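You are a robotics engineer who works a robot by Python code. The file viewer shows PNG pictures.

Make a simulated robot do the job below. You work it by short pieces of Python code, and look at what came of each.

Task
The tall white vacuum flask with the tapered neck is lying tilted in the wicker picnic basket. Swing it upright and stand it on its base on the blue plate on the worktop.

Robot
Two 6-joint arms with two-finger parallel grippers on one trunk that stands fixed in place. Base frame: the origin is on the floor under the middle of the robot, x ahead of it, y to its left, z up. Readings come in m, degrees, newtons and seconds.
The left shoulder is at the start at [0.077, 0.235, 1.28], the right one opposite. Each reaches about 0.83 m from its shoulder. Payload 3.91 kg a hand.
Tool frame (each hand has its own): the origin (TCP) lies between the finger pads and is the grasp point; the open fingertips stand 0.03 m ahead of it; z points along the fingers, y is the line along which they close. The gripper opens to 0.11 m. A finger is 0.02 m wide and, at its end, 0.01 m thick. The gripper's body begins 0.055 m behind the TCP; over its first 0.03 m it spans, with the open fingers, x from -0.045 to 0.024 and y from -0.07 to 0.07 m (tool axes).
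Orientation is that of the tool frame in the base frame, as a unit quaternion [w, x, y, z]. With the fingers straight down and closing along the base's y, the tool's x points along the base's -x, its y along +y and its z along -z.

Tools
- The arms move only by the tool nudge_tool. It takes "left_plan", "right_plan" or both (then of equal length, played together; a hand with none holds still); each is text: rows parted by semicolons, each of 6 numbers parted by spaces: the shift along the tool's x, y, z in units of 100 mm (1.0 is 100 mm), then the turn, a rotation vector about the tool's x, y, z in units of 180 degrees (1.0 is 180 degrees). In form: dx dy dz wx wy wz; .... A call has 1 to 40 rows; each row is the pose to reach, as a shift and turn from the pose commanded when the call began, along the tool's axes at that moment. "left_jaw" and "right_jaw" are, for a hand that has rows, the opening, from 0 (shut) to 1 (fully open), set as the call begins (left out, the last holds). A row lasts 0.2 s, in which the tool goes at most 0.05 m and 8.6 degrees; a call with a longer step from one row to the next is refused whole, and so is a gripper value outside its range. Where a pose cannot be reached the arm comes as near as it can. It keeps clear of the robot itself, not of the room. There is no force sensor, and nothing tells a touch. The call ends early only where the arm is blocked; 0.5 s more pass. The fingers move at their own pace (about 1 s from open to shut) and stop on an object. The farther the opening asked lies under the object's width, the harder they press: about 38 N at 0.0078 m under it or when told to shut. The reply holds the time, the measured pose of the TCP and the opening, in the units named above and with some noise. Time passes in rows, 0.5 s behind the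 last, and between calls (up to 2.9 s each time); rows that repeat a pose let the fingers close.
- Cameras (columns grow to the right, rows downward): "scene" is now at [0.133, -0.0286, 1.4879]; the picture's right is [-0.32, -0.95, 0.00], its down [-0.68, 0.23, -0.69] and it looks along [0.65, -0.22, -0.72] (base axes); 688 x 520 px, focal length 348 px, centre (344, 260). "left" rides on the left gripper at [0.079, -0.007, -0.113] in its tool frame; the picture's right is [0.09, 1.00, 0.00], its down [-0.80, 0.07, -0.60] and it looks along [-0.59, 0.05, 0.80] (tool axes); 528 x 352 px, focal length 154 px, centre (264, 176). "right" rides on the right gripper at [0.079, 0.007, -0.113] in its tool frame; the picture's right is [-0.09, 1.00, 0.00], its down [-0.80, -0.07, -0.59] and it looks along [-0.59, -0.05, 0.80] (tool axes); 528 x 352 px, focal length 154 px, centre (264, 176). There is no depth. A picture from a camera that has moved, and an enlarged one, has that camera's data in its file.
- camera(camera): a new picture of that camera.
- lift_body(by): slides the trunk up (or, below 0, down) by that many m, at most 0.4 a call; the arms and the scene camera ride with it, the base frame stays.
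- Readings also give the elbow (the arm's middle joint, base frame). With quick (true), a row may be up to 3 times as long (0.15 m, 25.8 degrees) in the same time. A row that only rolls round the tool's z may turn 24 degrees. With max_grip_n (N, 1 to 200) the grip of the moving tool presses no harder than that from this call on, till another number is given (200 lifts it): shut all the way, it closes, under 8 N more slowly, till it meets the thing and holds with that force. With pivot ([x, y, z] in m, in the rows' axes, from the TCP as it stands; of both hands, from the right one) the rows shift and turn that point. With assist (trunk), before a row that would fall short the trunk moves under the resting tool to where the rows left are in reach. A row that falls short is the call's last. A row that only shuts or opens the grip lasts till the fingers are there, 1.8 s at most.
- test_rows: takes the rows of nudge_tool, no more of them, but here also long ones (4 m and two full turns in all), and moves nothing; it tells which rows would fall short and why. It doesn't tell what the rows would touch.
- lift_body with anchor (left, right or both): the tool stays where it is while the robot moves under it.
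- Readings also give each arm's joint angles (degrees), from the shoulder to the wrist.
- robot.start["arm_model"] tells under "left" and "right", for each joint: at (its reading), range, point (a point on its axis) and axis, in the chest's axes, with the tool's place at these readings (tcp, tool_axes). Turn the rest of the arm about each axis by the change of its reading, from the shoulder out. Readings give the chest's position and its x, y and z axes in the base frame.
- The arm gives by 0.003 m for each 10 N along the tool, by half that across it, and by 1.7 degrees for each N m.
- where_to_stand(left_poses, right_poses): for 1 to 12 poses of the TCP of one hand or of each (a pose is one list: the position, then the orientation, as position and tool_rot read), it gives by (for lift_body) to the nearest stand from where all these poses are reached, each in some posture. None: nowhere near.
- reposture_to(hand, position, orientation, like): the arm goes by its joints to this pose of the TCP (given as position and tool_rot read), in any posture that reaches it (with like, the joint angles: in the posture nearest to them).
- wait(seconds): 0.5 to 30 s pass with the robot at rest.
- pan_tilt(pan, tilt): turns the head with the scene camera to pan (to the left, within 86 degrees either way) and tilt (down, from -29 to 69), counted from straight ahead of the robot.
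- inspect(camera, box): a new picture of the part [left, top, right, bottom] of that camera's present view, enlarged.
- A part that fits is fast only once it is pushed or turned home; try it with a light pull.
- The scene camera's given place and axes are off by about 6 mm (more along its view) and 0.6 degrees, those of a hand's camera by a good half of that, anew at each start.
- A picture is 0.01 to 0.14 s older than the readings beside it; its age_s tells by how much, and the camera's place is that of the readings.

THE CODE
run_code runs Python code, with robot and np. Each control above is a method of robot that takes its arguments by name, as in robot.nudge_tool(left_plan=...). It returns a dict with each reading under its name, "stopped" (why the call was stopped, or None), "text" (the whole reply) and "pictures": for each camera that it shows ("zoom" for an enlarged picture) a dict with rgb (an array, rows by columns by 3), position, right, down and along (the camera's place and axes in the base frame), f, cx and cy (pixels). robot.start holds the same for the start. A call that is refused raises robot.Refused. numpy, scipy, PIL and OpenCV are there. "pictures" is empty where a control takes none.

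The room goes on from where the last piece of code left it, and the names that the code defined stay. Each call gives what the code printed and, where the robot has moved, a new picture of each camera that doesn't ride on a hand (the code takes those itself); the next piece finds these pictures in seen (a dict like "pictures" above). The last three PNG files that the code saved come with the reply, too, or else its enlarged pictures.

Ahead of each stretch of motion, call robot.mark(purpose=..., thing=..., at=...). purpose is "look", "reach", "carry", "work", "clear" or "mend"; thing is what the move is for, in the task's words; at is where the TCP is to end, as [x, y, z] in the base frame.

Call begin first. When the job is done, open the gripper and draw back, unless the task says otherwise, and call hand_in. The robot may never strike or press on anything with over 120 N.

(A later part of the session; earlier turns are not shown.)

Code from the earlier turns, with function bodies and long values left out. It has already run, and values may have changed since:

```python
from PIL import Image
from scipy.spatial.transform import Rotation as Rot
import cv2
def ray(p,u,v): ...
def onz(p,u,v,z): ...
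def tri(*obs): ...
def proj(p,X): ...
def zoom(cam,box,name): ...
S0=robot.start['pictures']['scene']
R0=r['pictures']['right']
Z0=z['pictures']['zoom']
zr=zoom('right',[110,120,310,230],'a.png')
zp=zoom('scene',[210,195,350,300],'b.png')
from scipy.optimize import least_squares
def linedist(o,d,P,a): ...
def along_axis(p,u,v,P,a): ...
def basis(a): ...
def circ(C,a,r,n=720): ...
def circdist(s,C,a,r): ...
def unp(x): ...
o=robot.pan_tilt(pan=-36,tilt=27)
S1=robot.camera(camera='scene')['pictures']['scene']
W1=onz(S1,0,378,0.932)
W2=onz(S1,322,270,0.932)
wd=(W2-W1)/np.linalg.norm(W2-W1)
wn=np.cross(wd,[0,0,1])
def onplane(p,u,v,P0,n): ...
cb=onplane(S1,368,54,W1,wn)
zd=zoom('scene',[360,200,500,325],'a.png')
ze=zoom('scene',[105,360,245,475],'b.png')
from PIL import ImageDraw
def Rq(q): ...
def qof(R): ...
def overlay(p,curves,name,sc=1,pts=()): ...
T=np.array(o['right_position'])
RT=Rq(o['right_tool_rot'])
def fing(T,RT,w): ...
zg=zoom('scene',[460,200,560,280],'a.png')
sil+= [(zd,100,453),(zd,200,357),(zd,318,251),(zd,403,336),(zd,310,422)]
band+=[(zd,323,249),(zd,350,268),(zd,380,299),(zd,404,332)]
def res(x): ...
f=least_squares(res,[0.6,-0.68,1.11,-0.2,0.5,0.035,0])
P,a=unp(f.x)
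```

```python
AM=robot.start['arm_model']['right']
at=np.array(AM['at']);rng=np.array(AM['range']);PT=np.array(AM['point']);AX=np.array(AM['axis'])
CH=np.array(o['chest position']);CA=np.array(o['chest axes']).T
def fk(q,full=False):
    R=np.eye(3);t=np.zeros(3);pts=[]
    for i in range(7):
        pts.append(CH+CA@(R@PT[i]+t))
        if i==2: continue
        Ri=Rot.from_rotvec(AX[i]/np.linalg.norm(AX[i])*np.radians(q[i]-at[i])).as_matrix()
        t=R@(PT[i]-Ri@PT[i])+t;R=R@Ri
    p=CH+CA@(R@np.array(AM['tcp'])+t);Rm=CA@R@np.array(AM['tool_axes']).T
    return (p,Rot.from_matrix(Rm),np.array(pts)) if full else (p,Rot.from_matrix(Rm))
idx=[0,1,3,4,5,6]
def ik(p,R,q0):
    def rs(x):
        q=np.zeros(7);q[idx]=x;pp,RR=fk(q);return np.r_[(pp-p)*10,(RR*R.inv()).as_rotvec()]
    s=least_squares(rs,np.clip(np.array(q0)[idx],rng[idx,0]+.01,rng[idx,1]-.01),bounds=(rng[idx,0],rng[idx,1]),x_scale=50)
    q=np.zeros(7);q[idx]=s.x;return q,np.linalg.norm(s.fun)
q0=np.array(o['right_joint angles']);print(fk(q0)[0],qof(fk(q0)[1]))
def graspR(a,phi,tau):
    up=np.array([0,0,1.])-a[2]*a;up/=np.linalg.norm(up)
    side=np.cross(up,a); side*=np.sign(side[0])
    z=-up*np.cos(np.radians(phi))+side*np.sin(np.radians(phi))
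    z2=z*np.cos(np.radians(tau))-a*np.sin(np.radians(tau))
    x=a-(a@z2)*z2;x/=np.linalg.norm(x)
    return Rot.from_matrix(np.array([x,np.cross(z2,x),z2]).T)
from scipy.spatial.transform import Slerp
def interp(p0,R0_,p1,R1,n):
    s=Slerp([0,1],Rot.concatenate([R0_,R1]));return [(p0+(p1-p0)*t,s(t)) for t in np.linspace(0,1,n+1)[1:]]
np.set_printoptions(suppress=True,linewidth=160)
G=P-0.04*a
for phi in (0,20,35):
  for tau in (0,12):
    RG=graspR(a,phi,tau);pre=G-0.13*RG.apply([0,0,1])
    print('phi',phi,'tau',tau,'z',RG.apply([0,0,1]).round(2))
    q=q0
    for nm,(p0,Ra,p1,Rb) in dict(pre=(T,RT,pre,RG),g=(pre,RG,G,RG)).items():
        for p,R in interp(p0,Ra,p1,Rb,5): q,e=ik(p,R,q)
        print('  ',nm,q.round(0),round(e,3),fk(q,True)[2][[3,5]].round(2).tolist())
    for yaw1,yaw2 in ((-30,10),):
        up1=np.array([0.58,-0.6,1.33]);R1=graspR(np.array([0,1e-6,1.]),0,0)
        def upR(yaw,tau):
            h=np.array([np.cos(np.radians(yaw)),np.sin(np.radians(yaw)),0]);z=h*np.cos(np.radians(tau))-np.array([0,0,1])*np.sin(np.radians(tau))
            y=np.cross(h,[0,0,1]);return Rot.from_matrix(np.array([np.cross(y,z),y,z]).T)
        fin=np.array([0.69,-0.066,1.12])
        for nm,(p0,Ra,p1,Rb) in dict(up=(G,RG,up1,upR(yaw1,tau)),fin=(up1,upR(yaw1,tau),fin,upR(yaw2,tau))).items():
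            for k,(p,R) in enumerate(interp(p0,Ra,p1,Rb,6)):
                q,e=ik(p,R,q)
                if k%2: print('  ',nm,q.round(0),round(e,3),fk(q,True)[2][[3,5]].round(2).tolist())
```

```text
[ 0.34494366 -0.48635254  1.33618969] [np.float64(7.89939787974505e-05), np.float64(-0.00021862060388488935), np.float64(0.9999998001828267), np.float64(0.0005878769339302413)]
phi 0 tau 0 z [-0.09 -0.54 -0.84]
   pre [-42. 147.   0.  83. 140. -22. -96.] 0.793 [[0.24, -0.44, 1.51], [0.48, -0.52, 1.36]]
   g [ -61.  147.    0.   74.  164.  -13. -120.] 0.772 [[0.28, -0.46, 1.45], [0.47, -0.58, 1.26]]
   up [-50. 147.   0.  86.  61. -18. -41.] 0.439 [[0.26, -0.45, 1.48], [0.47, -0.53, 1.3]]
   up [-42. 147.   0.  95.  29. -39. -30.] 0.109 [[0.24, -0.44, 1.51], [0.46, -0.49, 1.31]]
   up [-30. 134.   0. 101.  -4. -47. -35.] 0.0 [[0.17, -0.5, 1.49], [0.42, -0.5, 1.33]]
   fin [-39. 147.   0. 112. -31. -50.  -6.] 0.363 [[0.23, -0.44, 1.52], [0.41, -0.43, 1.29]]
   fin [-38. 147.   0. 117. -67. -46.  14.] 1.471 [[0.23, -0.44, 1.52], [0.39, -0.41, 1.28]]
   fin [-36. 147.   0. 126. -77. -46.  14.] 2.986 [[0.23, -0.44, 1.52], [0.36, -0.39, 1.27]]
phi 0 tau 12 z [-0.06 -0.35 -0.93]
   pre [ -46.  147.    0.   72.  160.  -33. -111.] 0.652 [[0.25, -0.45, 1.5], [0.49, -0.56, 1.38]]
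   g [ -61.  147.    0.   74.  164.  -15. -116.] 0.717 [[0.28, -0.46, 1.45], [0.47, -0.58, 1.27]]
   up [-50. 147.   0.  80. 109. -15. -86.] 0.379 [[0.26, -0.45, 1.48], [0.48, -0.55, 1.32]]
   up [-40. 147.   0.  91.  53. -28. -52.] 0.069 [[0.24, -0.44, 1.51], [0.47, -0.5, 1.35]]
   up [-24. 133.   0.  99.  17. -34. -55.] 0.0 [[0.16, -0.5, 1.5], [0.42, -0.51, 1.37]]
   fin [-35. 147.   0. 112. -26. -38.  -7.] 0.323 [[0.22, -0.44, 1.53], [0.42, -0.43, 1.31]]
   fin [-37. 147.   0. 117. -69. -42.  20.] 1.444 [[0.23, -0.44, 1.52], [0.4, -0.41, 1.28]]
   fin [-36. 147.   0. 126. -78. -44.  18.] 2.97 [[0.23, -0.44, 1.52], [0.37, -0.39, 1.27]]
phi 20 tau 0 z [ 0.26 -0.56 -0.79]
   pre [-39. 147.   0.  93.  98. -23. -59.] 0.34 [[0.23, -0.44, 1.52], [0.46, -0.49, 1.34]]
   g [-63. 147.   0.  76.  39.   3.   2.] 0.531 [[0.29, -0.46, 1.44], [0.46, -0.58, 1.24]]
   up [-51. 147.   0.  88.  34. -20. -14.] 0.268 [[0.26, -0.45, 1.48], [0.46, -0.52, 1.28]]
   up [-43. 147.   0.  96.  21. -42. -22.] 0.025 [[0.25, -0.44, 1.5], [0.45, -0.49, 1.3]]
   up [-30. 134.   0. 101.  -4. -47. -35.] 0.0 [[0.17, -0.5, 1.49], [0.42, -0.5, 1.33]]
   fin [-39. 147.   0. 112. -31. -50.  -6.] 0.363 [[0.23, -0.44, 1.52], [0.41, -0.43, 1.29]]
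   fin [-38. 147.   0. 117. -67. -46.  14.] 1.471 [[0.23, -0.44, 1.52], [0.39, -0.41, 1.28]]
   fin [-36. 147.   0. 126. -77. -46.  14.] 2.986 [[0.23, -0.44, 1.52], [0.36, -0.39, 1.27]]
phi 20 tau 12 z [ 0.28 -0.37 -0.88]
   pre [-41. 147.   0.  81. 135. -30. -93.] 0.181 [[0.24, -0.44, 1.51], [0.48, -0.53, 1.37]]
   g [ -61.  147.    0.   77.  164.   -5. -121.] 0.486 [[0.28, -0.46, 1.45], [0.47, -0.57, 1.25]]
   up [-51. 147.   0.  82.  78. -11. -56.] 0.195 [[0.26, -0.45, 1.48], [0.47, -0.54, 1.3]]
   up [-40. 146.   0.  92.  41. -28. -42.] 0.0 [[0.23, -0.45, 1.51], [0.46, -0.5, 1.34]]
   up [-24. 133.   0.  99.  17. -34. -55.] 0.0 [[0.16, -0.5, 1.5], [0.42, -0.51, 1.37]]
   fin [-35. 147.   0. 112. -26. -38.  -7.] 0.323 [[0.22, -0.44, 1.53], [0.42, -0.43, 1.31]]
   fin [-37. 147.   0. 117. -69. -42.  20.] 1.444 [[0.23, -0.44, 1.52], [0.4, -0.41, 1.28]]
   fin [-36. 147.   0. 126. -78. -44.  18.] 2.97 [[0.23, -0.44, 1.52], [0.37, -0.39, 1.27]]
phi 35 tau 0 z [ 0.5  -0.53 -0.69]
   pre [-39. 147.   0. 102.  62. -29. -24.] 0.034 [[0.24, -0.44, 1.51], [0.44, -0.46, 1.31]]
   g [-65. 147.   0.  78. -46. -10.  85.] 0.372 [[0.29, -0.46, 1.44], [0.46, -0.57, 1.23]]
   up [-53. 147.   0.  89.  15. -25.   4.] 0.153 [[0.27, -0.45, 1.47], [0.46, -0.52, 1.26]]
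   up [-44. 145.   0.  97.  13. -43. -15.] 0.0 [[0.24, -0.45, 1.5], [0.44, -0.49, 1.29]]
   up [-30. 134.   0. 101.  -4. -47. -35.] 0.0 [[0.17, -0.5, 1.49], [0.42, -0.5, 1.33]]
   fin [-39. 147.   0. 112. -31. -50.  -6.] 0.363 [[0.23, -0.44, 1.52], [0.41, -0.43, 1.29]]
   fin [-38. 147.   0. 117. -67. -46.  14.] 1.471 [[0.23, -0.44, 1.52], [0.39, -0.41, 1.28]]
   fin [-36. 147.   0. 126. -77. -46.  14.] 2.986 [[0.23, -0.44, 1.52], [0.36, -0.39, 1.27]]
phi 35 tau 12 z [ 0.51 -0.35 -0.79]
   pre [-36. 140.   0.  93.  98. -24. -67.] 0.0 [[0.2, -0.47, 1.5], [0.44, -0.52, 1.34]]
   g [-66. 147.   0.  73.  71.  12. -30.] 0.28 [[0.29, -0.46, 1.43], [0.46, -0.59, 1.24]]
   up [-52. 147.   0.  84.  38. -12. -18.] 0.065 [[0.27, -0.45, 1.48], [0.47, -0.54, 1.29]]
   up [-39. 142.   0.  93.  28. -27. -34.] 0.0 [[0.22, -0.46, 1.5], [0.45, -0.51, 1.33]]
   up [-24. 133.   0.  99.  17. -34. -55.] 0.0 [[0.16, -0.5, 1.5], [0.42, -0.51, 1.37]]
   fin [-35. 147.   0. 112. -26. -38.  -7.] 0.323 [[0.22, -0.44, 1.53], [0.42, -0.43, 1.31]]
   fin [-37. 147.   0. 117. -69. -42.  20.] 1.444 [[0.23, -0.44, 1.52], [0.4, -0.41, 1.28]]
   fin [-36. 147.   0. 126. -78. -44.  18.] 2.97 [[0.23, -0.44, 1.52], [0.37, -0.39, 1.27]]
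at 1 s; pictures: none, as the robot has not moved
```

```python
import time
AXn=[v/np.linalg.norm(v) if np.linalg.norm(v)>0 else v for v in AX]
def rod(k,t):
    K=np.array([[0,-k[2],k[1]],[k[2],0,-k[0]],[-k[1],k[0],0]]);return np.eye(3)+np.sin(t)*K+(1-np.cos(t))*K@K
TA=np.array(AM['tool_axes']).T;TC=np.array(AM['tcp'])
def fkj(q,dz=0):
    R=np.eye(3);t=np.zeros(3);pts=[];axs=[];C=CH+[0,0,dz]
    for i in range(7):
        pts.append(C+CA@(R@PT[i]+t));axs.append(CA@R@AXn[i])
        if i==2: continue
        Ri=rod(AXn[i],np.radians(q[i]-at[i]));t=R@(PT[i]-Ri@PT[i])+t;R=R@Ri
    p=C+CA@(R@TC+t);pts=np.array(pts);axs=np.array(axs)
    J=np.r_[np.cross(axs[idx],p-pts[idx]).T,axs[idx].T]
    return p,CA@R@TA,pts,J
def ik2(p,R,q0,dz=0,lim=True,it=40):
    q=np.array(q0,float);Rm=R.as_matrix();W=np.array([3,3,3,1,1,1.])
    for k in range(it):
        pp,RR,_,J=fkj(q,dz);e=W*np.r_[p-pp,cv2.Rodrigues(Rm@RR.T)[0].ravel()]
        if np.linalg.norm(e)<1e-4: break
        J=W[:,None]*J;d=J.T@np.linalg.solve(J@J.T+1e-4*np.eye(6),e);m=np.abs(d).max()
        if m>0.4:d*=0.4/m
        q[idx]+=np.degrees(d)
        if lim:q=np.clip(q,rng[:,0],rng[:,1])
    return q,np.linalg.norm(e)
rs=np.random.RandomState(0)
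def allik(p,R,dz=0,n=40):
    sols=[]
    for k in range(n):
        q,e=ik2(p,R,rs.uniform(rng[:,0],rng[:,1]+1e-9),dz)
        if e<1e-3 and not any(np.abs(q-s).max()<2 for s in sols): sols.append(q)
    return sorted(sols,key=lambda s:(round(s[1]),s[5]))
t0=time.time()
for dz in (-0.2,-0.1,0,0.1):
    print('dz',dz)
    for nm,p,R in [('start',T,RT),('g0',G,graspR(a,0,0)),('g20',G,graspR(a,20,10)),('g35',G,graspR(a,35,10)),('up',up1,upR(-30,10)),('fin0',fin,upR(0,10)),('fin40',fin,upR(40,10))]:
        for s in allik(p,R,dz,24): print('  ',nm,s.round(0),'elbow',fkj(s,dz)[2][3].round(2))
print(time.time()-t0)
```

```text
dz -0.2
   g0 [  79.   47.    0.   36.  -13. -111. -119.] elbow [ 0.39 -0.43  1.11]
   g20 [  67.   56.    0.   57.   18. -109. -115.] elbow [ 0.34 -0.48  1.07]
   g20 [  67.   56.    0.   57. -162.  109.   65.] elbow [ 0.34 -0.48  1.07]
   g35 [  55.   63.    0.   71.   35.  -98. -109.] elbow [ 0.3  -0.52  1.04]
   g35 [  55.   63.    0.   71. -145.   98.   71.] elbow [ 0.3  -0.52  1.04]
   up [  67.   71.    0.   85.   31.  -81. -160.] elbow [ 0.28 -0.53  1.11]
   up [  67.   71.    0.   85. -149.   81.   20.] elbow [ 0.28 -0.53  1.11]
   up [  -9.  142.    0.   80.   77.  -23. -112.] elbow [ 0.13 -0.45  1.35]
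   up [  -9.  142.    0.   80. -103.   23.   68.] elbow [ 0.13 -0.45  1.35]
   fin0 [  57.  -13.    0.  100.  -23.  -76. -171.] elbow [ 0.37 -0.12  0.9 ]
   fin0 [ 57. -13.   0. 100. 157.  76.   9.] elbow [ 0.37 -0.12  0.9 ]
   fin40 [  57.    9.    0.   96. -141.   71.   -8.] elbow [ 0.4  -0.25  0.91]
dz -0.1
   start [  10.  138.    0.   85.  138. -104.   -1.] elbow [ 0.07 -0.47  1.44]
   g0 [  64.   46.    0.   46.   -5. -109. -112.] elbow [ 0.37 -0.44  1.13]
   g20 [  52.   56.    0.   65.   24. -102. -107.] elbow [ 0.31 -0.49  1.1 ]
   g20 [  52.   56.    0.   65. -156.  102.   73.] elbow [ 0.31 -0.49  1.1 ]
   g35 [  41.   62.    0.   76.   37.  -88. -103.] elbow [ 0.26 -0.53  1.09]
   g35 [  41.   62.    0.   76. -143.   88.   77.] elbow [ 0.26 -0.53  1.09]
   up [  43.   79.    0.   96.   35.  -69. -142.] elbow [ 0.21 -0.57  1.17]
   up [  43.   79.    0.   96. -145.   69.   38.] elbow [ 0.21 -0.57  1.17]
   up [-12. 134.   0.  93.  40. -29. -80.] elbow [ 0.13 -0.49  1.42]
   up [ -12.  134.    0.   93. -140.   29.  100.] elbow [ 0.13 -0.49  1.42]
   fin0 [ 43. -18.   0. 100. 154.  61.   7.] elbow [ 0.31 -0.1   0.94]
   fin40 [ 44.   5.   0.  97.  39. -63. 162.] elbow [ 0.35 -0.24  0.95]
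   fin40 [  44.    5.    0.   97. -141.   63.  -18.] elbow [ 0.35 -0.24  0.95]
dz 0
   start [  25.  113.    0.  102.  119. -109.   19.] elbow [ 0.08 -0.56  1.42]
   g0 [  55.   43.    0.   46.   -2. -101. -106.] elbow [ 0.36 -0.44  1.17]
   g20 [  41.   52.    0.   65.   24.  -92. -103.] elbow [ 0.29 -0.49  1.15]
   g20 [  41.   52.    0.   65. -156.   92.   77.] elbow [ 0.29 -0.49  1.15]
   g35 [  31.   57.    0.   76.   34.  -78. -101.] elbow [ 0.24 -0.52  1.14]
   g35 [  31.   57.    0.   76. -146.   78.   79.] elbow [ 0.24 -0.52  1.14]
   up [  23.   81.    0.  102.   27.  -59. -126.] elbow [ 0.16 -0.58  1.25]
   up [  23.   81.    0.  102. -153.   59.   54.] elbow [ 0.16 -0.58  1.25]
   up [-24. 133.   0. 100.  13. -36. -51.] elbow [ 0.16 -0.5   1.5 ]
   fin0 [ 31. -20.   0.  95. 152.  45.   8.] elbow [ 0.26 -0.1   1.  ]
   fin40 [ 35.   2.   0.  92.  43. -53. 149.] elbow [ 0.3  -0.23  1.  ]
   fin40 [  35.    2.    0.   92. -137.   53.  -31.] elbow [ 0.3  -0.23  1.  ]
dz 0.1
   g0 [  50.   39.    0.   37.   -3.  -89. -101.] elbow [ 0.35 -0.42  1.24]
   g20 [  35.   47.    0.   60.   21.  -80. -102.] elbow [ 0.28 -0.47  1.21]
   g20 [  35.   47.    0.   60. -159.   80.   78.] elbow [ 0.28 -0.47  1.21]
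   g35 [  25.   50.    0.   70.   28.  -66. -102.] elbow [ 0.23 -0.5   1.19]
   g35 [  25.   50.    0.   70. -152.   66.   78.] elbow [ 0.23 -0.5   1.19]
   up [  13.   73.    0.  104.   13.  -53. -119.] elbow [ 0.14 -0.57  1.29]
   up [-46. 140.   0. 100.  -6. -47. -21.] elbow [ 0.23 -0.48  1.58]
   fin0 [  24.  -19.    0.   84.  -34.  -29. -164.] elbow [ 0.22 -0.11  1.08]
   fin0 [ 24. -19.   0.  84. 146.  29.  16.] elbow [ 0.22 -0.11  1.08]
   fin40 [ 28.  -0.   0.  81.  53. -43. 131.] elbow [ 0.27 -0.22  1.08]
   fin40 [  28.   -0.    0.   81. -127.   43.  -49.] elbow [ 0.27 -0.22  1.08]
10.284152746200562
at 1 s; pictures: none, as the robot has not moved
```

```python
rimF=np.array([onz(Z0,u,v,1.10) for u,v in [(230,351),(324,349),(450,346),(560,341),(660,334)]]);print(rimF.round(3))
print(np.array([onz(zr,u,v,1.10) for u,v in [(440,200),(384,190),(300,181),(160,164),(70,153)]]).round(3))
rimL=np.array([onz(Z0,u,v,1.10) for u,v in [(185,335),(150,275),(120,215)]]);print(rimL.round(3))
print(onz(zr,470,222,1.10).round(3))
def handpts(w=0.11):
    pts=[]
    for s in(1,-1):
        for z in np.linspace(-0.055,0.03,8):
            for x in(-.01,.01): pts.append([x,s*(w/2+0.012),z])
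    for z in(-0.055,-0.07,-0.085):
        for x in np.linspace(-0.045,0.024,5):
            for y in np.linspace(-.07,.07,9): pts.append([x,y,z])
    for z in(-0.1,-0.12,-0.14):
        for x in(-.045,0,.045):
            for y in(-.07,0,.07): pts.append([x,y,z])
    for x in(0.06,0.085,0.11):
        for y in(-.025,.007,.04):
            for z in(-.095,-.12,-.145): pts.append([x,y,z])
    return np.array(pts)
def segd(X,A,B):
    e=B-A;t=np.clip((X-A)@e/(e@e),0,1);return np.linalg.norm(X-A-np.outer(t,e),axis=1)
RIM=[(np.array([0.565,-0.42,1.10]),np.array([0.445,-0.895,1.10])),(np.array([0.565,-0.42,1.10]),np.array([0.845,-0.495,1.10])),(np.array([0.845,-0.495,1.10]),np.array([0.73,-0.965,1.10]))]
TIN=(np.array([0.545,-0.682,1.077]),np.array([0.756,-0.732,1.077]))
flip=Rot.from_rotvec([0,0,np.pi])
for s in(-0.05,-0.035):
  for phi in(0,10,20):
    for tau in(5,15):
        RG=graspR(a,phi,tau)*flip;Gp=P+s*a-0.004*RG.apply([0,0,1]);X=Gp+RG.apply(handpts())
        out=[round(segd(X,*r_).min()-0.008,3) for r_ in RIM[:2]]+[round(segd(X,*TIN).min(),3)]
        qs=[ik2(Gp,RG,[41,52,0,65,24,-92,77],dz) for dz in(0,0.1)]
        print(s,phi,tau,np.array(out),[(q.round(0).tolist(),round(float(e),3)) for q,e in qs])
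```

```text
[[ 0.557 -0.455  1.1  ]
 [ 0.534 -0.53   1.1  ]
 [ 0.504 -0.633  1.1  ]
 [ 0.479 -0.726  1.1  ]
 [ 0.459 -0.815  1.1  ]]
[[ 0.553 -0.468  1.1  ]
 [ 0.534 -0.528  1.1  ]
 [ 0.514 -0.615  1.1  ]
 [ 0.48  -0.753  1.1  ]
 [ 0.459 -0.837  1.1  ]]
[[ 0.589 -0.432  1.1  ]
 [ 0.684 -0.455  1.1  ]
 [ 0.798 -0.487  1.1  ]]
[ 0.589 -0.435  1.1  ]
-0.05 0 5 [0.014 0.034 0.052] [([55.0, 44.0, 0.0, 46.0, 3.0, -103.0, 74.0], 0.0), ([51.0, 40.0, 0.0, 37.0, 2.0, -90.0, 78.0], 0.0)]
-0.05 0 15 [0.014 0.055 0.056] [([58.0, 47.0, 0.0, 39.0, 12.0, -102.0, 73.0], 0.0), ([54.0, 43.0, 0.0, 31.0, 12.0, -89.0, 75.0], 0.0)]
-0.05 10 5 [0.008 0.035 0.048] [([47.0, 47.0, 0.0, 60.0, 10.0, -100.0, 76.0], 0.0), ([41.0, 42.0, 0.0, 53.0, 8.0, -88.0, 80.0], 0.0)]
-0.05 10 15 [0.01  0.058 0.053] [([49.0, 50.0, 0.0, 54.0, 21.0, -100.0, 75.0], 0.0), ([43.0, 45.0, 0.0, 48.0, 20.0, -88.0, 76.0], 0.0)]
-0.05 20 5 [-0.005  0.037  0.047] [([40.0, 50.0, 0.0, 70.0, 18.0, -94.0, 79.0], 0.0), ([34.0, 44.0, 0.0, 63.0, 14.0, -81.0, 81.0], 0.0)]
-0.05 20 15 [0.002 0.06  0.049] [([42.0, 53.0, 0.0, 65.0, 29.0, -93.0, 76.0], 0.0), ([36.0, 48.0, 0.0, 59.0, 26.0, -81.0, 76.0], 0.0)]
-0.035 0 5 [0.016 0.049 0.04 ] [([57.0, 45.0, 0.0, 43.0, 3.0, -102.0, 73.0], 0.0), ([52.0, 41.0, 0.0, 35.0, 2.0, -89.0, 77.0], 0.0)]
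-0.035 0 15 [0.015 0.07  0.043] [([60.0, 48.0, 0.0, 36.0, 12.0, -101.0, 71.0], 0.0), ([56.0, 44.0, 0.0, 28.0, 12.0, -88.0, 73.0], 0.0)]
-0.035 10 5 [0.012 0.05  0.034] [([48.0, 48.0, 0.0, 58.0, 11.0, -99.0, 75.0], 0.0), ([42.0, 43.0, 0.0, 52.0, 9.0, -87.0, 78.0], 0.0)]
-0.035 10 15 [0.013 0.073 0.038] [([51.0, 51.0, 0.0, 52.0, 22.0, -99.0, 73.0], 0.0), ([44.0, 46.0, 0.0, 47.0, 21.0, -87.0, 74.0], 0.0)]
-0.035 20 5 [0.003 0.052 0.032] [([41.0, 51.0, 0.0, 68.0, 19.0, -93.0, 78.0], 0.0), ([35.0, 46.0, 0.0, 62.0, 15.0, -81.0, 80.0], 0.0)]
-0.035 20 15 [0.008 0.075 0.035] [([43.0, 54.0, 0.0, 63.0, 30.0, -93.0, 75.0], 0.0), ([36.0, 49.0, 0.0, 58.0, 27.0, -81.0, 75.0], 0.0)]
at 1 s; pictures: none, as the robot has not moved
```

```python
tau=12
RG=graspR(a,6,tau)*flip;G=P-0.04*a-0.005*RG.apply([0,0,1]);pre=G-0.13*RG.apply([0,0,1])
def upRf(yaw): return upR(yaw,tau)*flip
EDGE=(np.array([0.365,0.3,0.932]),np.array([0.365,-1.2,0.932]))
for dz in(0,0.06,0.1,0.14):
    print('dz',dz)
    for yaw in(20,35,50,65):
        out=[]
        for back in(0,0.1):
            R=upRf(yaw);h=np.array([np.cos(np.radians(yaw)),np.sin(np.radians(yaw)),0])
            q,e=ik2(np.array([0.69,-0.066,1.13])-back*h,R,[35,2,0,92,43,-53,-31],dz);pts=fkj(q,dz)[2]
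            fa=np.linspace(pts[3],pts[5],10)
            out.append((q.round(0).tolist(),round(float(e),3),pts[3].round(2).tolist(),round(float(segd(fa,*EDGE).min()),3)))
        print('  ',yaw,out)
for dz in(0,0.1):
    qp,e=ik2(pre,RG,[41,52,0,65,24,-92,77],dz);print(dz,pre,qp.round(0),e)
    for t in np.linspace(0,1,7):
        q=q0+(qp-q0)*t;p,R,pts,_=fkj(q,dz);print('   ',p.round(3),R[:,2].round(2),pts[3].round(2),pts[5].round(2))
```

```text
dz 0
   20 [([33.0, -9.0, 0.0, 98.0, 8.0, -53.0, -11.0], 0.0, [0.28, -0.17, 1.0], 0.103), ([20.0, -11.0, 0.0, 120.0, 10.0, -64.0, -16.0], 0.0, [0.22, -0.16, 0.96], 0.129)]
   35 [([35.0, -0.0, 0.0, 95.0, 33.0, -56.0, -24.0], 0.0, [0.3, -0.21, 1.0], 0.096), ([24.0, 7.0, 0.0, 114.0, 37.0, -63.0, -18.0], 0.0, [0.25, -0.27, 0.97], 0.11)]
   50 [([39.0, 6.0, 0.0, 87.0, 56.0, -60.0, -37.0], 0.0, [0.32, -0.25, 1.02], 0.099), ([29.0, 18.0, 0.0, 102.0, 65.0, -62.0, -32.0], 0.0, [0.27, -0.33, 1.0], 0.109)]
   65 [([44.0, 11.0, 0.0, 76.0, 75.0, -67.0, -52.0], 0.0, [0.35, -0.27, 1.05], 0.119), ([36.0, 23.0, 0.0, 85.0, 86.0, -69.0, -51.0], 0.0, [0.31, -0.35, 1.04], 0.119)]
dz 0.06
   20 [([28.0, -10.0, 0.0, 93.0, 10.0, -44.0, -16.0], 0.0, [0.26, -0.16, 1.04], 0.148), ([13.0, -12.0, 0.0, 114.0, 14.0, -53.0, -23.0], 0.0, [0.18, -0.16, 1.01], 0.17)]
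   35 [([30.0, -2.0, 0.0, 89.0, 37.0, -48.0, -32.0], 0.0, [0.28, -0.21, 1.05], 0.142), ([18.0, 4.0, 0.0, 109.0, 41.0, -55.0, -28.0], 0.0, [0.21, -0.26, 1.01], 0.153)]
   50 [([34.0, 5.0, 0.0, 82.0, 59.0, -55.0, -47.0], 0.0, [0.3, -0.25, 1.06], 0.147), ([24.0, 15.0, 0.0, 97.0, 67.0, -58.0, -43.0], 0.0, [0.25, -0.32, 1.04], 0.15)]
   65 [([40.0, 9.0, 0.0, 70.0, 77.0, -65.0, -62.0], 0.0, [0.33, -0.27, 1.09], 0.163), ([32.0, 20.0, 0.0, 80.0, 87.0, -68.0, -60.0], 0.0, [0.29, -0.34, 1.08], 0.162)]
dz 0.1
   20 [([25.0, -10.0, 0.0, 88.0, 13.0, -37.0, -20.0], 0.0, [0.24, -0.17, 1.08], 0.176), ([10.0, -12.0, 0.0, 110.0, 17.0, -46.0, -27.0], 0.0, [0.16, -0.16, 1.05], 0.192)]
   35 [([28.0, -2.0, 0.0, 85.0, 41.0, -43.0, -39.0], 0.0, [0.26, -0.21, 1.08], 0.173), ([15.0, 3.0, 0.0, 104.0, 44.0, -50.0, -35.0], 0.0, [0.19, -0.25, 1.05], 0.178)]
   50 [([32.0, 4.0, 0.0, 77.0, 63.0, -52.0, -55.0], 0.0, [0.29, -0.24, 1.1], 0.178), ([21.0, 14.0, 0.0, 93.0, 70.0, -55.0, -50.0], 0.0, [0.23, -0.31, 1.07], 0.177)]
   65 [([39.0, 8.0, 0.0, 65.0, 79.0, -63.0, -69.0], 0.0, [0.33, -0.26, 1.12], 0.197), ([31.0, 19.0, 0.0, 75.0, 88.0, -67.0, -67.0], 0.0, [0.28, -0.33, 1.11], 0.19)]
dz 0.14
   20 [([23.0, -10.0, 0.0, 83.0, 17.0, -30.0, -25.0], 0.0, [0.23, -0.17, 1.11], 0.202), ([8.0, -12.0, 0.0, 104.0, 22.0, -39.0, -32.0], 0.0, [0.14, -0.16, 1.08], 0.21)]
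   35 [([26.0, -3.0, 0.0, 79.0, 46.0, -38.0, -47.0], 0.0, [0.25, -0.21, 1.12], 0.201), ([13.0, 2.0, 0.0, 99.0, 49.0, -45.0, -43.0], 0.0, [0.18, -0.25, 1.08], 0.2)]
   50 [([31.0, 3.0, 0.0, 71.0, 68.0, -49.0, -63.0], 0.0, [0.28, -0.24, 1.13], 0.209), ([20.0, 12.0, 0.0, 87.0, 73.0, -53.0, -59.0], 0.0, [0.22, -0.3, 1.11], 0.201)]
   65 [([38.0, 7.0, 0.0, 58.0, 82.0, -62.0, -77.0], 0.0, [0.32, -0.26, 1.16], 0.231), ([30.0, 17.0, 0.0, 69.0, 90.0, -67.0, -75.0], 0.0, [0.28, -0.33, 1.14], 0.218)]
0 [ 0.5998392  -0.57992169  1.21556472] [  62.   49.    0.   59.   12. -115.   73.] 0.08474344911246957
    [ 0.345 -0.486  1.336] [ 0.  0. -1.] [ 0.09 -0.56  1.41] [ 0.34 -0.49  1.53]
    [ 0.395 -0.54   1.329] [ 0.17 -0.06 -0.98] [ 0.12 -0.57  1.36] [ 0.36 -0.53  1.52]
    [ 0.442 -0.584  1.315] [ 0.28 -0.12 -0.95] [ 0.16 -0.58  1.32] [ 0.39 -0.56  1.5 ]
    [ 0.487 -0.615  1.292] [ 0.31 -0.19 -0.93] [ 0.21 -0.57  1.28] [ 0.43 -0.58  1.47]
    [ 0.531 -0.626  1.265] [ 0.29 -0.25 -0.92] [ 0.26 -0.54  1.25] [ 0.48 -0.58  1.44]
    [ 0.574 -0.616  1.238] [ 0.21 -0.32 -0.92] [ 0.31 -0.5   1.23] [ 0.53 -0.56  1.41]
    [ 0.612 -0.585  1.219] [ 0.11 -0.39 -0.91] [ 0.36 -0.46  1.23] [ 0.59 -0.51  1.39]
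0.1 [ 0.5998392  -0.57992169  1.21556472] [  50.   47.    0.   62.   16. -111.   78.] 1.0862375920839525e-06
    [ 0.345 -0.486  1.436] [ 0.  0. -1.] [ 0.09 -0.56  1.51] [ 0.34 -0.49  1.63]
    [ 0.395 -0.537  1.416] [ 0.15 -0.05 -0.99] [ 0.12 -0.58  1.46] [ 0.37 -0.53  1.6 ]
    [ 0.443 -0.58   1.387] [ 0.23 -0.1  -0.97] [ 0.16 -0.58  1.41] [ 0.4  -0.56  1.57]
    [ 0.487 -0.609  1.348] [ 0.26 -0.16 -0.95] [ 0.2  -0.57  1.36] [ 0.44 -0.58  1.53]
    [ 0.528 -0.619  1.303] [ 0.22 -0.22 -0.95] [ 0.25 -0.54  1.32] [ 0.49 -0.58  1.48]
    [ 0.566 -0.61   1.257] [ 0.15 -0.29 -0.95] [ 0.29 -0.51  1.29] [ 0.54 -0.55  1.44]
    [ 0.6   -0.58   1.216] [ 0.04 -0.37 -0.93] [ 0.33 -0.46  1.27] [ 0.59 -0.51  1.39]
at 1 s; pictures: none, as the robot has not moved
```

```python
def sm(t): t=np.clip(t,0,1);return t*t*(3-2*t)
from scipy.interpolate import CubicSpline,PchipInterpolator
def carry_path(G,RG,a,fin,yawF,ts):
    k=np.cross(a,[0,0,1.]);ang=np.arctan2(np.linalg.norm(k),a[2]);k/=np.linalg.norm(k)
    zu=(Rot.from_rotvec(k*ang)*RG).apply([0,0,1]);y0=np.degrees(np.arctan2(zu[1],zu[0]))
    tk=[0,0.15,0.3,0.45,0.6,0.75,0.88,1]
    X=PchipInterpolator(tk,[G[0],G[0]+0.001,0.605,0.60,0.61,0.645,0.68,fin[0]])
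    Y=PchipInterpolator(tk,[G[1],G[1]+0.002,G[1]+0.01,-0.585,-0.45,-0.25,-0.11,fin[1]])
    Z=PchipInterpolator(tk,[G[2],G[2]+0.07,G[2]+0.18,1.345,1.35,1.315,1.23,fin[2]])
    SW=PchipInterpolator([0,0.15,0.3,0.45,1],[0,0.25,0.72,1,1])
    YW=PchipInterpolator([0,0.15,0.3,0.45,0.6,0.75,0.88,1],[0,0.03,0.2,0.45,0.7,0.9,0.98,1])
    return [(np.array([X(t),Y(t),Z(t)]),Rot.from_rotvec([0,0,np.radians(yawF-y0)*YW(t)])*Rot.from_rotvec(k*ang*SW(t))*RG) for t in ts]
dz=0.13
q,e=ik2(pre,RG,[41,52,0,65,24,-92,77],dz);qpre=q.copy();print('pre',q.round(0),e)
q,e=ik2(G,RG,q,dz);print('G',q.round(0),e)
aT=RG.inv().apply(a);baseT=RG.inv().apply(P-0.24*a-G)
for t,(p,R) in zip(np.linspace(0,1,26),carry_path(G,RG,a,np.array([0.69,-0.066,1.17]),35,np.linspace(0,1,26))):
    q,e=ik2(p,R,q,dz);pts=fkj(q,dz)[2];X=p+R.apply(handpts(0.07));B=circ(p+R.apply(baseT),R.apply(aT),0.035,24)
    FL=np.linspace(p+R.apply(baseT),p+R.apply(aT)*0.14,30)
    print(round(t,2),p.round(3),q.round(0),round(e,3),'hand-rim',round(min(segd(X,*r_).min() for r_ in RIM),3),'flask-rim',round(min(segd(FL,*r_).min() for r_ in RIM)-0.035,3),'basez',B[:,2].min().round(3),'elbow',pts[3].round(2))
```

```text
pre [  48.   46.    0.   62.   16. -108.   80.] 8.44471133969771e-07
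G [ 46.  43.   0.  40.  13. -84.  76.] 2.160621372508752e-07
0.0 [ 0.606 -0.628  1.095] [ 46.  43.   0.  40.  13. -84.  76.] 0.0 hand-rim 0.033 flask-rim 0.056 basez 0.952 elbow [ 0.33 -0.44  1.26]
0.04 [ 0.606 -0.627  1.11 ] [ 46.  43.   0.  43.  11. -87.  76.] 0.0 hand-rim 0.043 flask-rim 0.054 basez 0.96 elbow [ 0.33 -0.44  1.26]
0.08 [ 0.606 -0.627  1.128] [ 45.  43.   0.  47.   8. -89.  76.] 0.0 hand-rim 0.046 flask-rim 0.052 basez 0.97 elbow [ 0.33 -0.44  1.26]
0.12 [ 0.607 -0.626  1.148] [ 45.  42.   0.  52.   4. -92.  75.] 0.0 hand-rim 0.051 flask-rim 0.049 basez 0.981 elbow [ 0.32 -0.44  1.26]
0.16 [ 0.607 -0.625  1.171] [ 44.  42.   0.  57.  -1. -94.  73.] 0.0 hand-rim 0.062 flask-rim 0.046 basez 0.994 elbow [ 0.32 -0.44  1.25]
0.2 [ 0.606 -0.624  1.2  ] [ 42.  42.   0.  64.  -6. -95.  69.] 0.0 hand-rim 0.085 flask-rim 0.04 basez 1.011 elbow [ 0.32 -0.45  1.25]
0.24 [ 0.606 -0.622  1.232] [ 40.  43.   0.  72. -10. -94.  64.] 0.0 hand-rim 0.104 flask-rim 0.033 basez 1.034 elbow [ 0.3  -0.45  1.24]
0.28 [ 0.605 -0.619  1.262] [ 37.  44.   0.  80. -11. -91.  59.] 0.0 hand-rim 0.116 flask-rim 0.029 basez 1.059 elbow [ 0.29 -0.46  1.23]
0.32 [ 0.605 -0.615  1.287] [ 34.  47.   0.  87. -10. -87.  56.] 0.0 hand-rim 0.128 flask-rim 0.029 basez 1.082 elbow [ 0.27 -0.48  1.23]
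0.36 [ 0.603 -0.609  1.311] [ 30.  51.   0.  93.  -7. -81.  54.] 0.0 hand-rim 0.139 flask-rim 0.035 basez 1.106 elbow [ 0.25 -0.49  1.24]
0.4 [ 0.601 -0.6    1.332] [ 26.  56.   0.  98.  -2. -73.  53.] 0.0 hand-rim 0.15 flask-rim 0.047 basez 1.129 elbow [ 0.22 -0.52  1.25]
0.44 [ 0.6   -0.588  1.344] [ 22.  61.   0. 101.   5. -65.  54.] 0.0 hand-rim 0.157 flask-rim 0.055 basez 1.143 elbow [ 0.19 -0.53  1.26]
0.48 [ 0.601 -0.569  1.347] [ 19.  64.   0. 104.  12. -58.  53.] 0.0 hand-rim 0.162 flask-rim 0.053 basez 1.146 elbow [ 0.18 -0.55  1.28]
0.52 [ 0.603 -0.536  1.348] [ 17.  66.   0. 107.  18. -53.  49.] 0.0 hand-rim 0.167 flask-rim 0.049 basez 1.147 elbow [ 0.17 -0.55  1.28]
0.56 [ 0.606 -0.494  1.35 ] [ 17.  65.   0. 109.  24. -50.  44.] 0.0 hand-rim 0.171 flask-rim 0.043 basez 1.149 elbow [ 0.17 -0.55  1.28]
0.6 [ 0.61 -0.45  1.35] [ 19.  62.   0. 112.  30. -49.  36.] 0.0 hand-rim 0.172 flask-rim 0.017 basez 1.149 elbow [ 0.18 -0.54  1.26]
0.64 [ 0.616 -0.401  1.347] [ 22.  56.   0. 113.  35. -50.  27.] 0.0 hand-rim 0.169 flask-rim 0.021 basez 1.146 elbow [ 0.2  -0.52  1.24]
0.68 [ 0.626 -0.345  1.338] [ 25.  47.   0. 114.  39. -52.  17.] 0.0 hand-rim 0.159 flask-rim 0.063 basez 1.137 elbow [ 0.23 -0.48  1.21]
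0.72 [ 0.637 -0.288  1.325] [ 28.  36.   0. 113.  40. -56.   7.] 0.0 hand-rim 0.158 flask-rim 0.115 basez 1.124 elbow [ 0.26 -0.43  1.18]
0.76 [ 0.648 -0.238  1.311] [ 29.  27.   0. 111.  39. -58.  -1.] 0.0 hand-rim 0.168 flask-rim 0.166 basez 1.11 elbow [ 0.27 -0.38  1.15]
0.8 [ 0.66  -0.188  1.287] [ 30.  17.   0. 107.  37. -58.  -9.] 0.0 hand-rim 0.178 flask-rim 0.217 basez 1.086 elbow [ 0.28 -0.33  1.13]
0.84 [ 0.672 -0.142  1.257] [ 30.   9.   0. 102.  36. -55. -18.] 0.0 hand-rim 0.192 flask-rim 0.264 basez 1.056 elbow [ 0.28 -0.28  1.12]
0.88 [ 0.68 -0.11  1.23] [ 30.   4.   0.  97.  36. -52. -24.] 0.0 hand-rim 0.208 flask-rim 0.297 basez 1.029 elbow [ 0.28 -0.25  1.12]
0.92 [ 0.685 -0.089  1.208] [ 29.   1.   0.  93.  37. -50. -29.] 0.0 hand-rim 0.216 flask-rim 0.318 basez 1.007 elbow [ 0.27 -0.23  1.12]
0.96 [ 0.689 -0.073  1.188] [ 29.  -1.   0.  89.  38. -47. -33.] 0.0 hand-rim 0.223 flask-rim 0.335 basez 0.987 elbow [ 0.27 -0.21  1.11]
1.0 [ 0.69  -0.066  1.17 ] [ 28.  -2.   0.  86.  40. -45. -37.] 0.0 hand-rim 0.224 flask-rim 0.342 basez 0.969 elbow [ 0.27 -0.21  1.11]
at 1 s; pictures: none, as the robot has not moved
```

```python
robot.mark(purpose='reach',thing='vacuum flask',at=[float(v) for v in G.round(3)])
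o=robot.lift_body(by=0.13);print(o['text'])
S2=robot.camera(camera='scene')['pictures']['scene'];R2=robot.camera(camera='right')['pictures']['right']
c=proj(S2,P-0.05*a);print(c,proj(S2,[0.69,-0.066,0.95]))
zh=zoom('scene',[int(c[0]-70),int(c[1]-55),int(c[0]+70),int(c[1]+55)],'a0.png')
fl=lambda P,a:[circ(P+s*a,a,0.034) for s in (0,-0.1,-0.2,0.036)]+[circ(P+0.105*a,a,0.028)]
overlay(zh,fl(P,a),'a.png')
c=proj(R2,P-0.05*a);zi=zoom('right',[int(c[0]-52),int(c[1]-35),int(c[0]+53),int(c[1]+35)],'b.png')
```

```text
time_s: 3.4
left_position: [0.3105, 0.319, 1.3012]
left_tool_rot: [-0.001, 0.0, 1.0, 0.002]
left_gripper_width: 0.1099
left_joint angles: [-8.3, 146.1, 0.0, 140.8, 126.7, -43.4, 36.8]
left_elbow: [0.132, 0.4327, 1.6955]
right_position: [0.3491, -0.4868, 1.4641]
right_tool_rot: [-0.002, 0.0, 1.0, 0.001]
right_gripper_width: 0.11
right_joint angles: [26.4, 112.1, 0.0, 102.6, 118.5, -110.0, 19.2]
right_elbow: [0.0848, -0.5591, 1.5451]
trunk travel left (down, up): [-0.905, 0.035]
chest position: [0.0035, -0.0019, 1.4094]
chest axes: [[1.0, -0.0001, -0.0025], [0.0001, 1.0, 0.001], [0.0025, -0.001, 1.0]]
head pan, tilt: [-35.9, 27.0]
[412.91607816 328.3372236 ] [189.22783061 458.6357745 ]
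at 3 s; pictures: scene, a0.png, a.png, b.png
```

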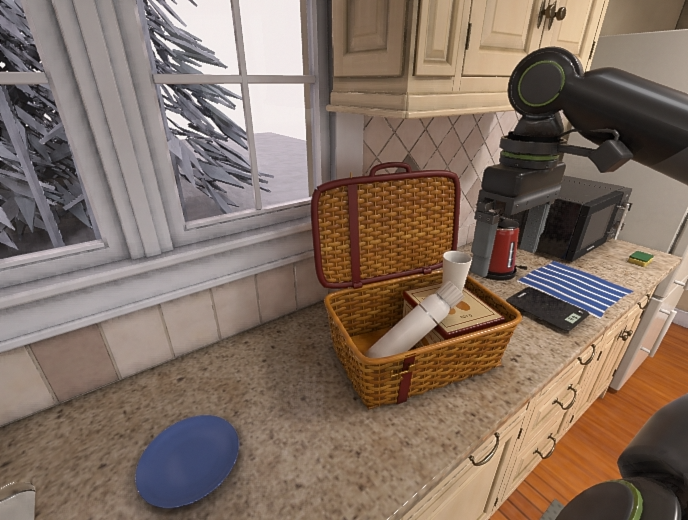

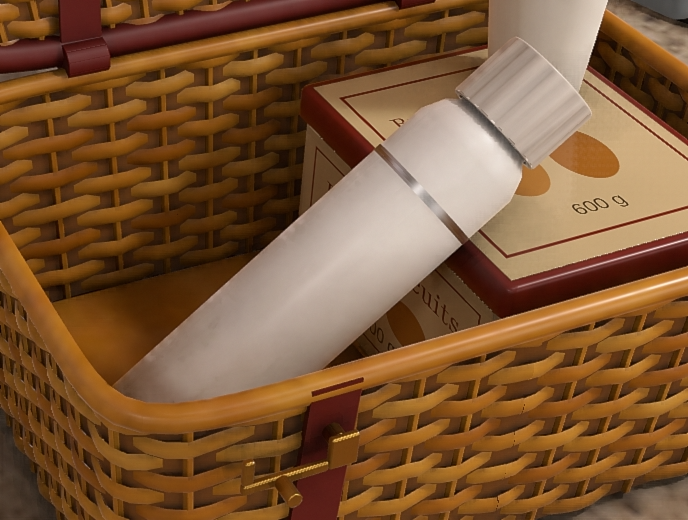

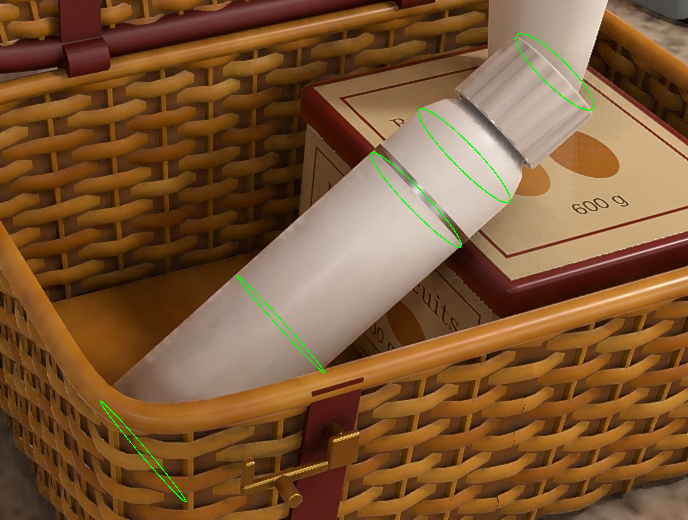

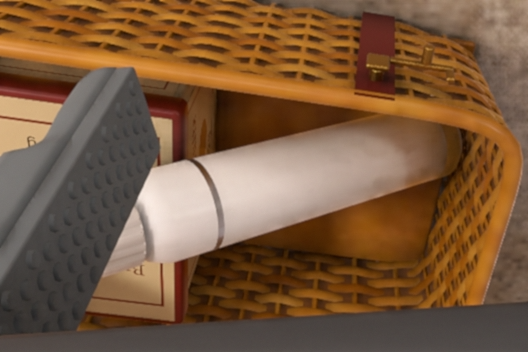

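```python
CH=np.array(o['chest position']);CA=np.array(o['chest axes']).T
sil+=[(zh,113,386),(zh,238,273),(zh,375,150),(zh,464,245),(zh,326,367),(zi,190,160),(zi,290,135),(zi,375,115),(zi,218,248),(zi,330,211),(zi,440,179)]
band+=[(zh,379,147),(zh,417,188),(zh,465,241),(zi,195,161),(zi,211,183),(zi,220,215),(zi,219,245)]
def res(x):
    P,a=unp(x);out=[]
    for s in sil:
        oo,d=ray(*s);A=np.array([d,-a]).T;t=np.linalg.lstsq(A,P-oo,rcond=None)[0][1]
        cam=s[0];off=(x[7]*cam['down']+x[8]*cam['right']) if cam['position'][1]<-0.3 else 0
        out.append(abs(linedist(oo+off,d,P,a))-(x[5]+x[6]*t))
    for s in band:
        cam=s[0];off=(x[7]*cam['down']+x[8]*cam['right']) if cam['position'][1]<-0.3 else 0
        out.append(circdist(s,P-off,a,x[5]))
    return out+[0.3*x[7],0.3*x[8]]
f=least_squares(res,[0.6,-0.66,1.11,-0.2,0.55,0.035,0,0,0]);print(f.x.round(4),np.degrees(f.x[3:5]),np.round(f.fun,4))
P,a=unp(f.x);print(P,a)
overlay(zi,[circ(P+s*a,a,0.034) for s in (0,-0.2,-0.23,-0.26)],'a.png',sc=2)
c=proj(S2,[0.69,-0.066,0.95]);zj=zoom('scene',[120,405,260,515],'b.png')
def plate_edge(p):
    im=p['rgb'].astype(int);m=((im[...,2]-im[...,0])>12).astype(np.uint8)
    m=cv2.morphologyEx(m,cv2.MORPH_OPEN,np.ones((3,3)))
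    cs,_=cv2.findContours(m,cv2.RETR_EXTERNAL,cv2.CHAIN_APPROX_NONE);c=max(cs,key=cv2.contourArea)[:,0,:]+0.5
    return c[::15]
E=[(p,plate_edge(p)) for p in(zp,ze,zj)]
for zz in(0.93,0.94,0.95,0.96,0.97):
    out=[]
    for p,c in E:
        pts=np.array([onz(p,u,v,zz) for u,v in c]);ff=least_squares(lambda x:np.hypot(pts[:,0]-x[0],pts[:,1]-x[1])-x[2],[0.7,-0.1,0.1]);out.append(ff.x.round(4).tolist())
    print(zz,out)
```

```text
[ 0.6013 -0.6687  1.1119 -0.2943  0.685   0.0346 -0.0007 -0.0046 -0.0031] [-16.86278953  39.2488257 ] [-0.0007 -0.0003 -0.      0.0008  0.0002  0.0018 -0.0008  0.0002  0.001  -0.      0.0005 -0.0008  0.0004  0.0002 -0.0016  0.0007  0.0003 -0.0011 -0.0001
 -0.0005 -0.0001 -0.0001 -0.0006 -0.001  -0.0003  0.0005  0.0003 -0.0001 -0.0011  0.0015  0.0002  0.0016  0.0012  0.0017  0.0004  0.0002 -0.001  -0.0011
 -0.0003 -0.0014 -0.0012 -0.0002 -0.0005 -0.0002  0.0001  0.0012  0.0006 -0.      0.0008 -0.0014 -0.0009]
[ 0.60130319 -0.66868504  1.11187099] [-0.22464015 -0.74110786  0.63268946]
0.93 [[0.7158, -0.0681, 0.1033], [0.7173, -0.0695, 0.1035], [0.712, -0.0681, 0.1027]]
0.94 [[0.7054, -0.0674, 0.1015], [0.7073, -0.0693, 0.1018], [0.704, -0.068, 0.1012]]
0.95 [[0.6949, -0.0667, 0.0996], [0.6974, -0.0691, 0.1], [0.6959, -0.0679, 0.0998]]
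0.96 [[0.6845, -0.066, 0.0978], [0.6874, -0.0689, 0.0982], [0.6878, -0.0677, 0.0984]]
0.97 [[0.674, -0.0653, 0.0959], [0.6775, -0.0687, 0.0965], [0.6797, -0.0676, 0.0969]]
at 3 s; pictures: a.png, b.png
```

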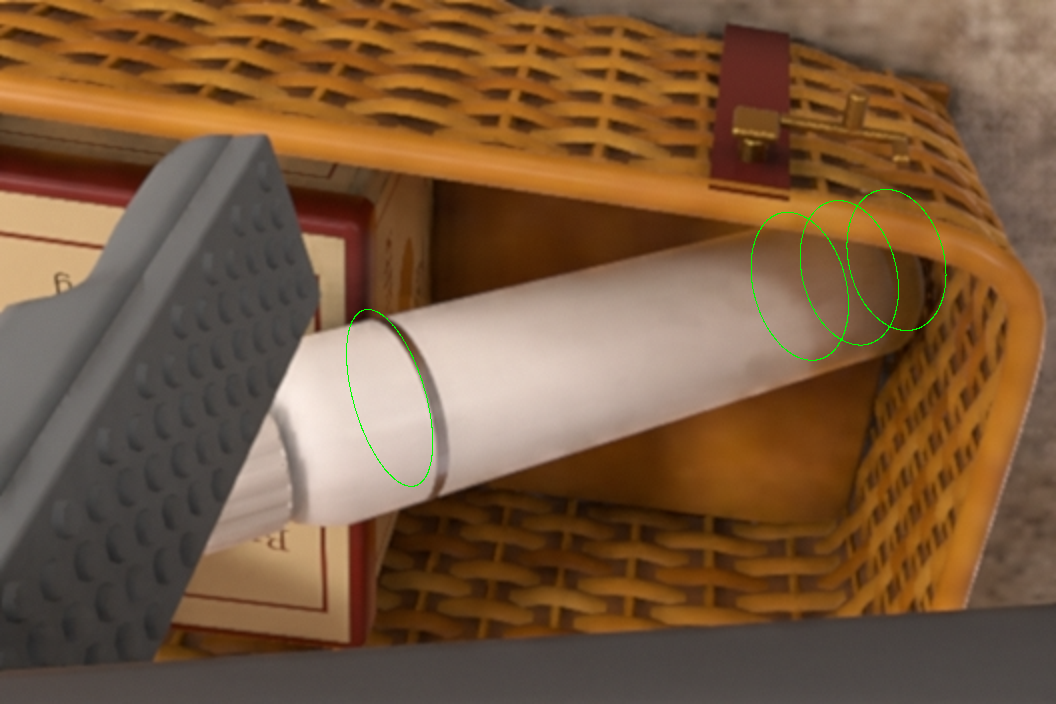

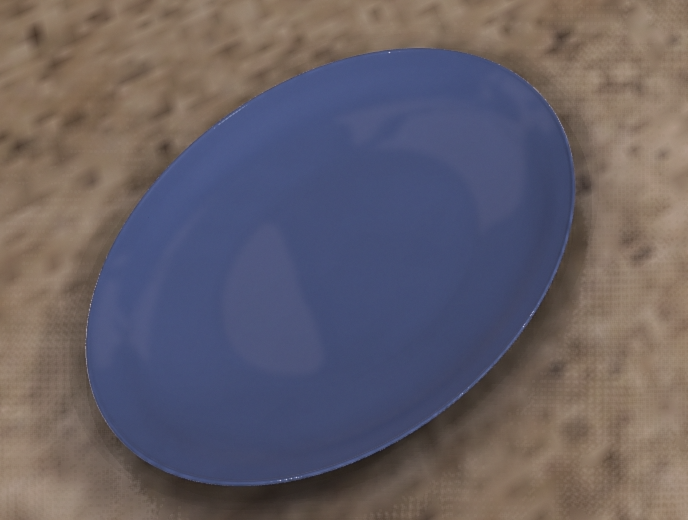

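```python
RIM[0]=(np.array([0.566,-0.42,1.10]),np.array([0.445,-0.895,1.10]))
for s in(-0.05,-0.04):
  for phi in(0,6,12):
    for tau in(10,15):
        RG=graspR(a,phi,tau)*flip;Gp=P+s*a-0.005*RG.apply([0,0,1]);H=handpts(0.1);X=Gp+RG.apply(H)
        out=[round(segd(X,*r_).min()-0.008,3) for r_ in RIM[:2]]+[round(segd(X,*TIN).min(),3)]
        qs=[ik2(p,RG,[41,52,0,65,24,-92,77],0) for p in(Gp,Gp-0.12*RG.apply([0,0,1]))]
        print(s,phi,tau,np.array(out),H[np.argmin(segd(X,*RIM[0]))].round(3),[(q.round(0).tolist(),round(float(e),3)) for q,e in qs])
```

```text
-0.05 0 10 [0.028 0.041 0.042] [-0.01  -0.062 -0.006] [([60.0, 38.0, 0.0, 13.0, -4.0, -78.0, 85.0], 0.057), ([59.0, 37.0, 0.0, 38.0, -4.0, -102.0, 85.0], 0.0)]
-0.05 0 15 [0.028 0.048 0.044] [-0.01  -0.062 -0.006] [([68.0, 39.0, 0.0, 2.0, -2.0, -71.0, 83.0], 0.446), ([60.0, 40.0, 0.0, 37.0, 1.0, -102.0, 84.0], 0.0)]
-0.05 6 10 [0.02  0.041 0.045] [ 0.024 -0.07  -0.055] [([51.0, 39.0, 0.0, 30.0, -0.0, -81.0, 85.0], 0.0), ([51.0, 39.0, 0.0, 55.0, -0.0, -105.0, 85.0], 0.0)]
-0.05 6 15 [0.022 0.049 0.047] [ 0.024 -0.07  -0.055] [([52.0, 40.0, 0.0, 28.0, 5.0, -81.0, 83.0], 0.0), ([51.0, 41.0, 0.0, 53.0, 7.0, -105.0, 84.0], 0.0)]
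-0.05 12 10 [0.012 0.04  0.046] [ 0.024 -0.07  -0.055] [([44.0, 40.0, 0.0, 42.0, 3.0, -81.0, 85.0], 0.0), ([44.0, 40.0, 0.0, 67.0, 4.0, -105.0, 86.0], 0.0)]
-0.05 12 15 [0.013 0.049 0.048] [ 0.024 -0.07  -0.055] [([45.0, 41.0, 0.0, 41.0, 9.0, -81.0, 83.0], 0.0), ([44.0, 43.0, 0.0, 65.0, 11.0, -105.0, 86.0], 0.0)]
-0.04 0 10 [0.027 0.05  0.033] [-0.01  -0.062 -0.006] [([58.0, 39.0, 0.0, 19.0, -3.0, -81.0, 84.0], 0.178), ([59.0, 38.0, 0.0, 38.0, -4.0, -102.0, 84.0], 0.0)]
-0.04 0 15 [0.027 0.058 0.035] [-0.01  -0.062 -0.006] [([55.0, 40.0, 0.0, 25.0, 4.0, -85.0, 82.0], 0.124), ([60.0, 40.0, 0.0, 36.0, 2.0, -102.0, 83.0], 0.0)]
-0.04 6 10 [0.023 0.05  0.036] [ 0.024 -0.07  -0.055] [([51.0, 39.0, 0.0, 30.0, 0.0, -81.0, 84.0], 0.0), ([51.0, 40.0, 0.0, 55.0, 0.0, -105.0, 84.0], 0.0)]
-0.04 6 15 [0.025 0.059 0.038] [ 0.01  -0.062 -0.019] [([52.0, 41.0, 0.0, 28.0, 6.0, -81.0, 82.0], 0.0), ([52.0, 42.0, 0.0, 53.0, 7.0, -105.0, 84.0], 0.0)]
-0.04 12 10 [0.015 0.049 0.036] [ 0.024 -0.07  -0.055] [([44.0, 41.0, 0.0, 42.0, 4.0, -81.0, 84.0], 0.0), ([44.0, 41.0, 0.0, 67.0, 5.0, -105.0, 85.0], 0.0)]
-0.04 12 15 [0.017 0.059 0.038] [ 0.024 -0.07  -0.055] [([45.0, 42.0, 0.0, 41.0, 10.0, -81.0, 82.0], 0.0), ([45.0, 45.0, 0.0, 65.0, 12.0, -105.0, 85.0], 0.0)]
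at 3 s; pictures: none, as the robot has not moved
```

```python
tau=12
RG=graspR(a,9,tau)*flip;G=P-0.045*a-0.005*RG.apply([0,0,1]);pre=G-0.12*RG.apply([0,0,1])
qpre,e=ik2(pre,RG,[48,41,0,60,5,-105,85],0);print(pre,qpre.round(1),e)
robot.mark(purpose='reach',thing='vacuum flask',at=[float(v) for v in G.round(3)])
o=robot.reposture_to(hand='right',position=[float(v) for v in pre],orientation=[float(v) for v in qof(RG)],like=[float(v) for v in qpre]);print(o['text'],qof(RG))
S3=robot.camera(camera='scene')['pictures']['scene'];R3=robot.camera(camera='right')['pictures']['right']
overlay(R3,fl(P,a),'a.png',sc=3)
```

```text
[ 0.60943303 -0.57592715  1.19336254] [  47.4   41.1    0.    60.6    5.  -105.5   85. ] 6.0892637526396873e-05
time_s: 7.1
left_position: [0.3106, 0.3191, 1.3008]
left_tool_rot: [-0.001, 0.0, 1.0, 0.002]
left_gripper_width: 0.1099
left_joint angles: [-8.4, 146.2, 0.0, 141.0, 126.6, -43.1, 37.0]
left_elbow: [0.129, 0.4316, 1.6944]
right_position: [0.6094, -0.5756, 1.1923]
right_tool_rot: [0.198, 0.757, 0.605, -0.147]
right_gripper_width: 0.11
right_joint angles: [46.8, 41.4, 0.0, 61.7, 5.4, -105.8, 85.2]
right_elbow: [0.3346, -0.4364, 1.2624]
trunk travel left (down, up): [-0.905, 0.035]
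chest position: [0.0047, -0.0013, 1.4107]
chest axes: [[1.0, 0.0, -0.0035], [0.0, 1.0, 0.0004], [0.0035, -0.0004, 1.0]]
head pan, tilt: [-35.9, 27.0] [np.float64(0.19672464656229116), np.float64(0.7579223027004159), np.float64(0.6044866496268237), np.float64(-0.14645506794637927)]
at 7 s; pictures: scene, a.png
```

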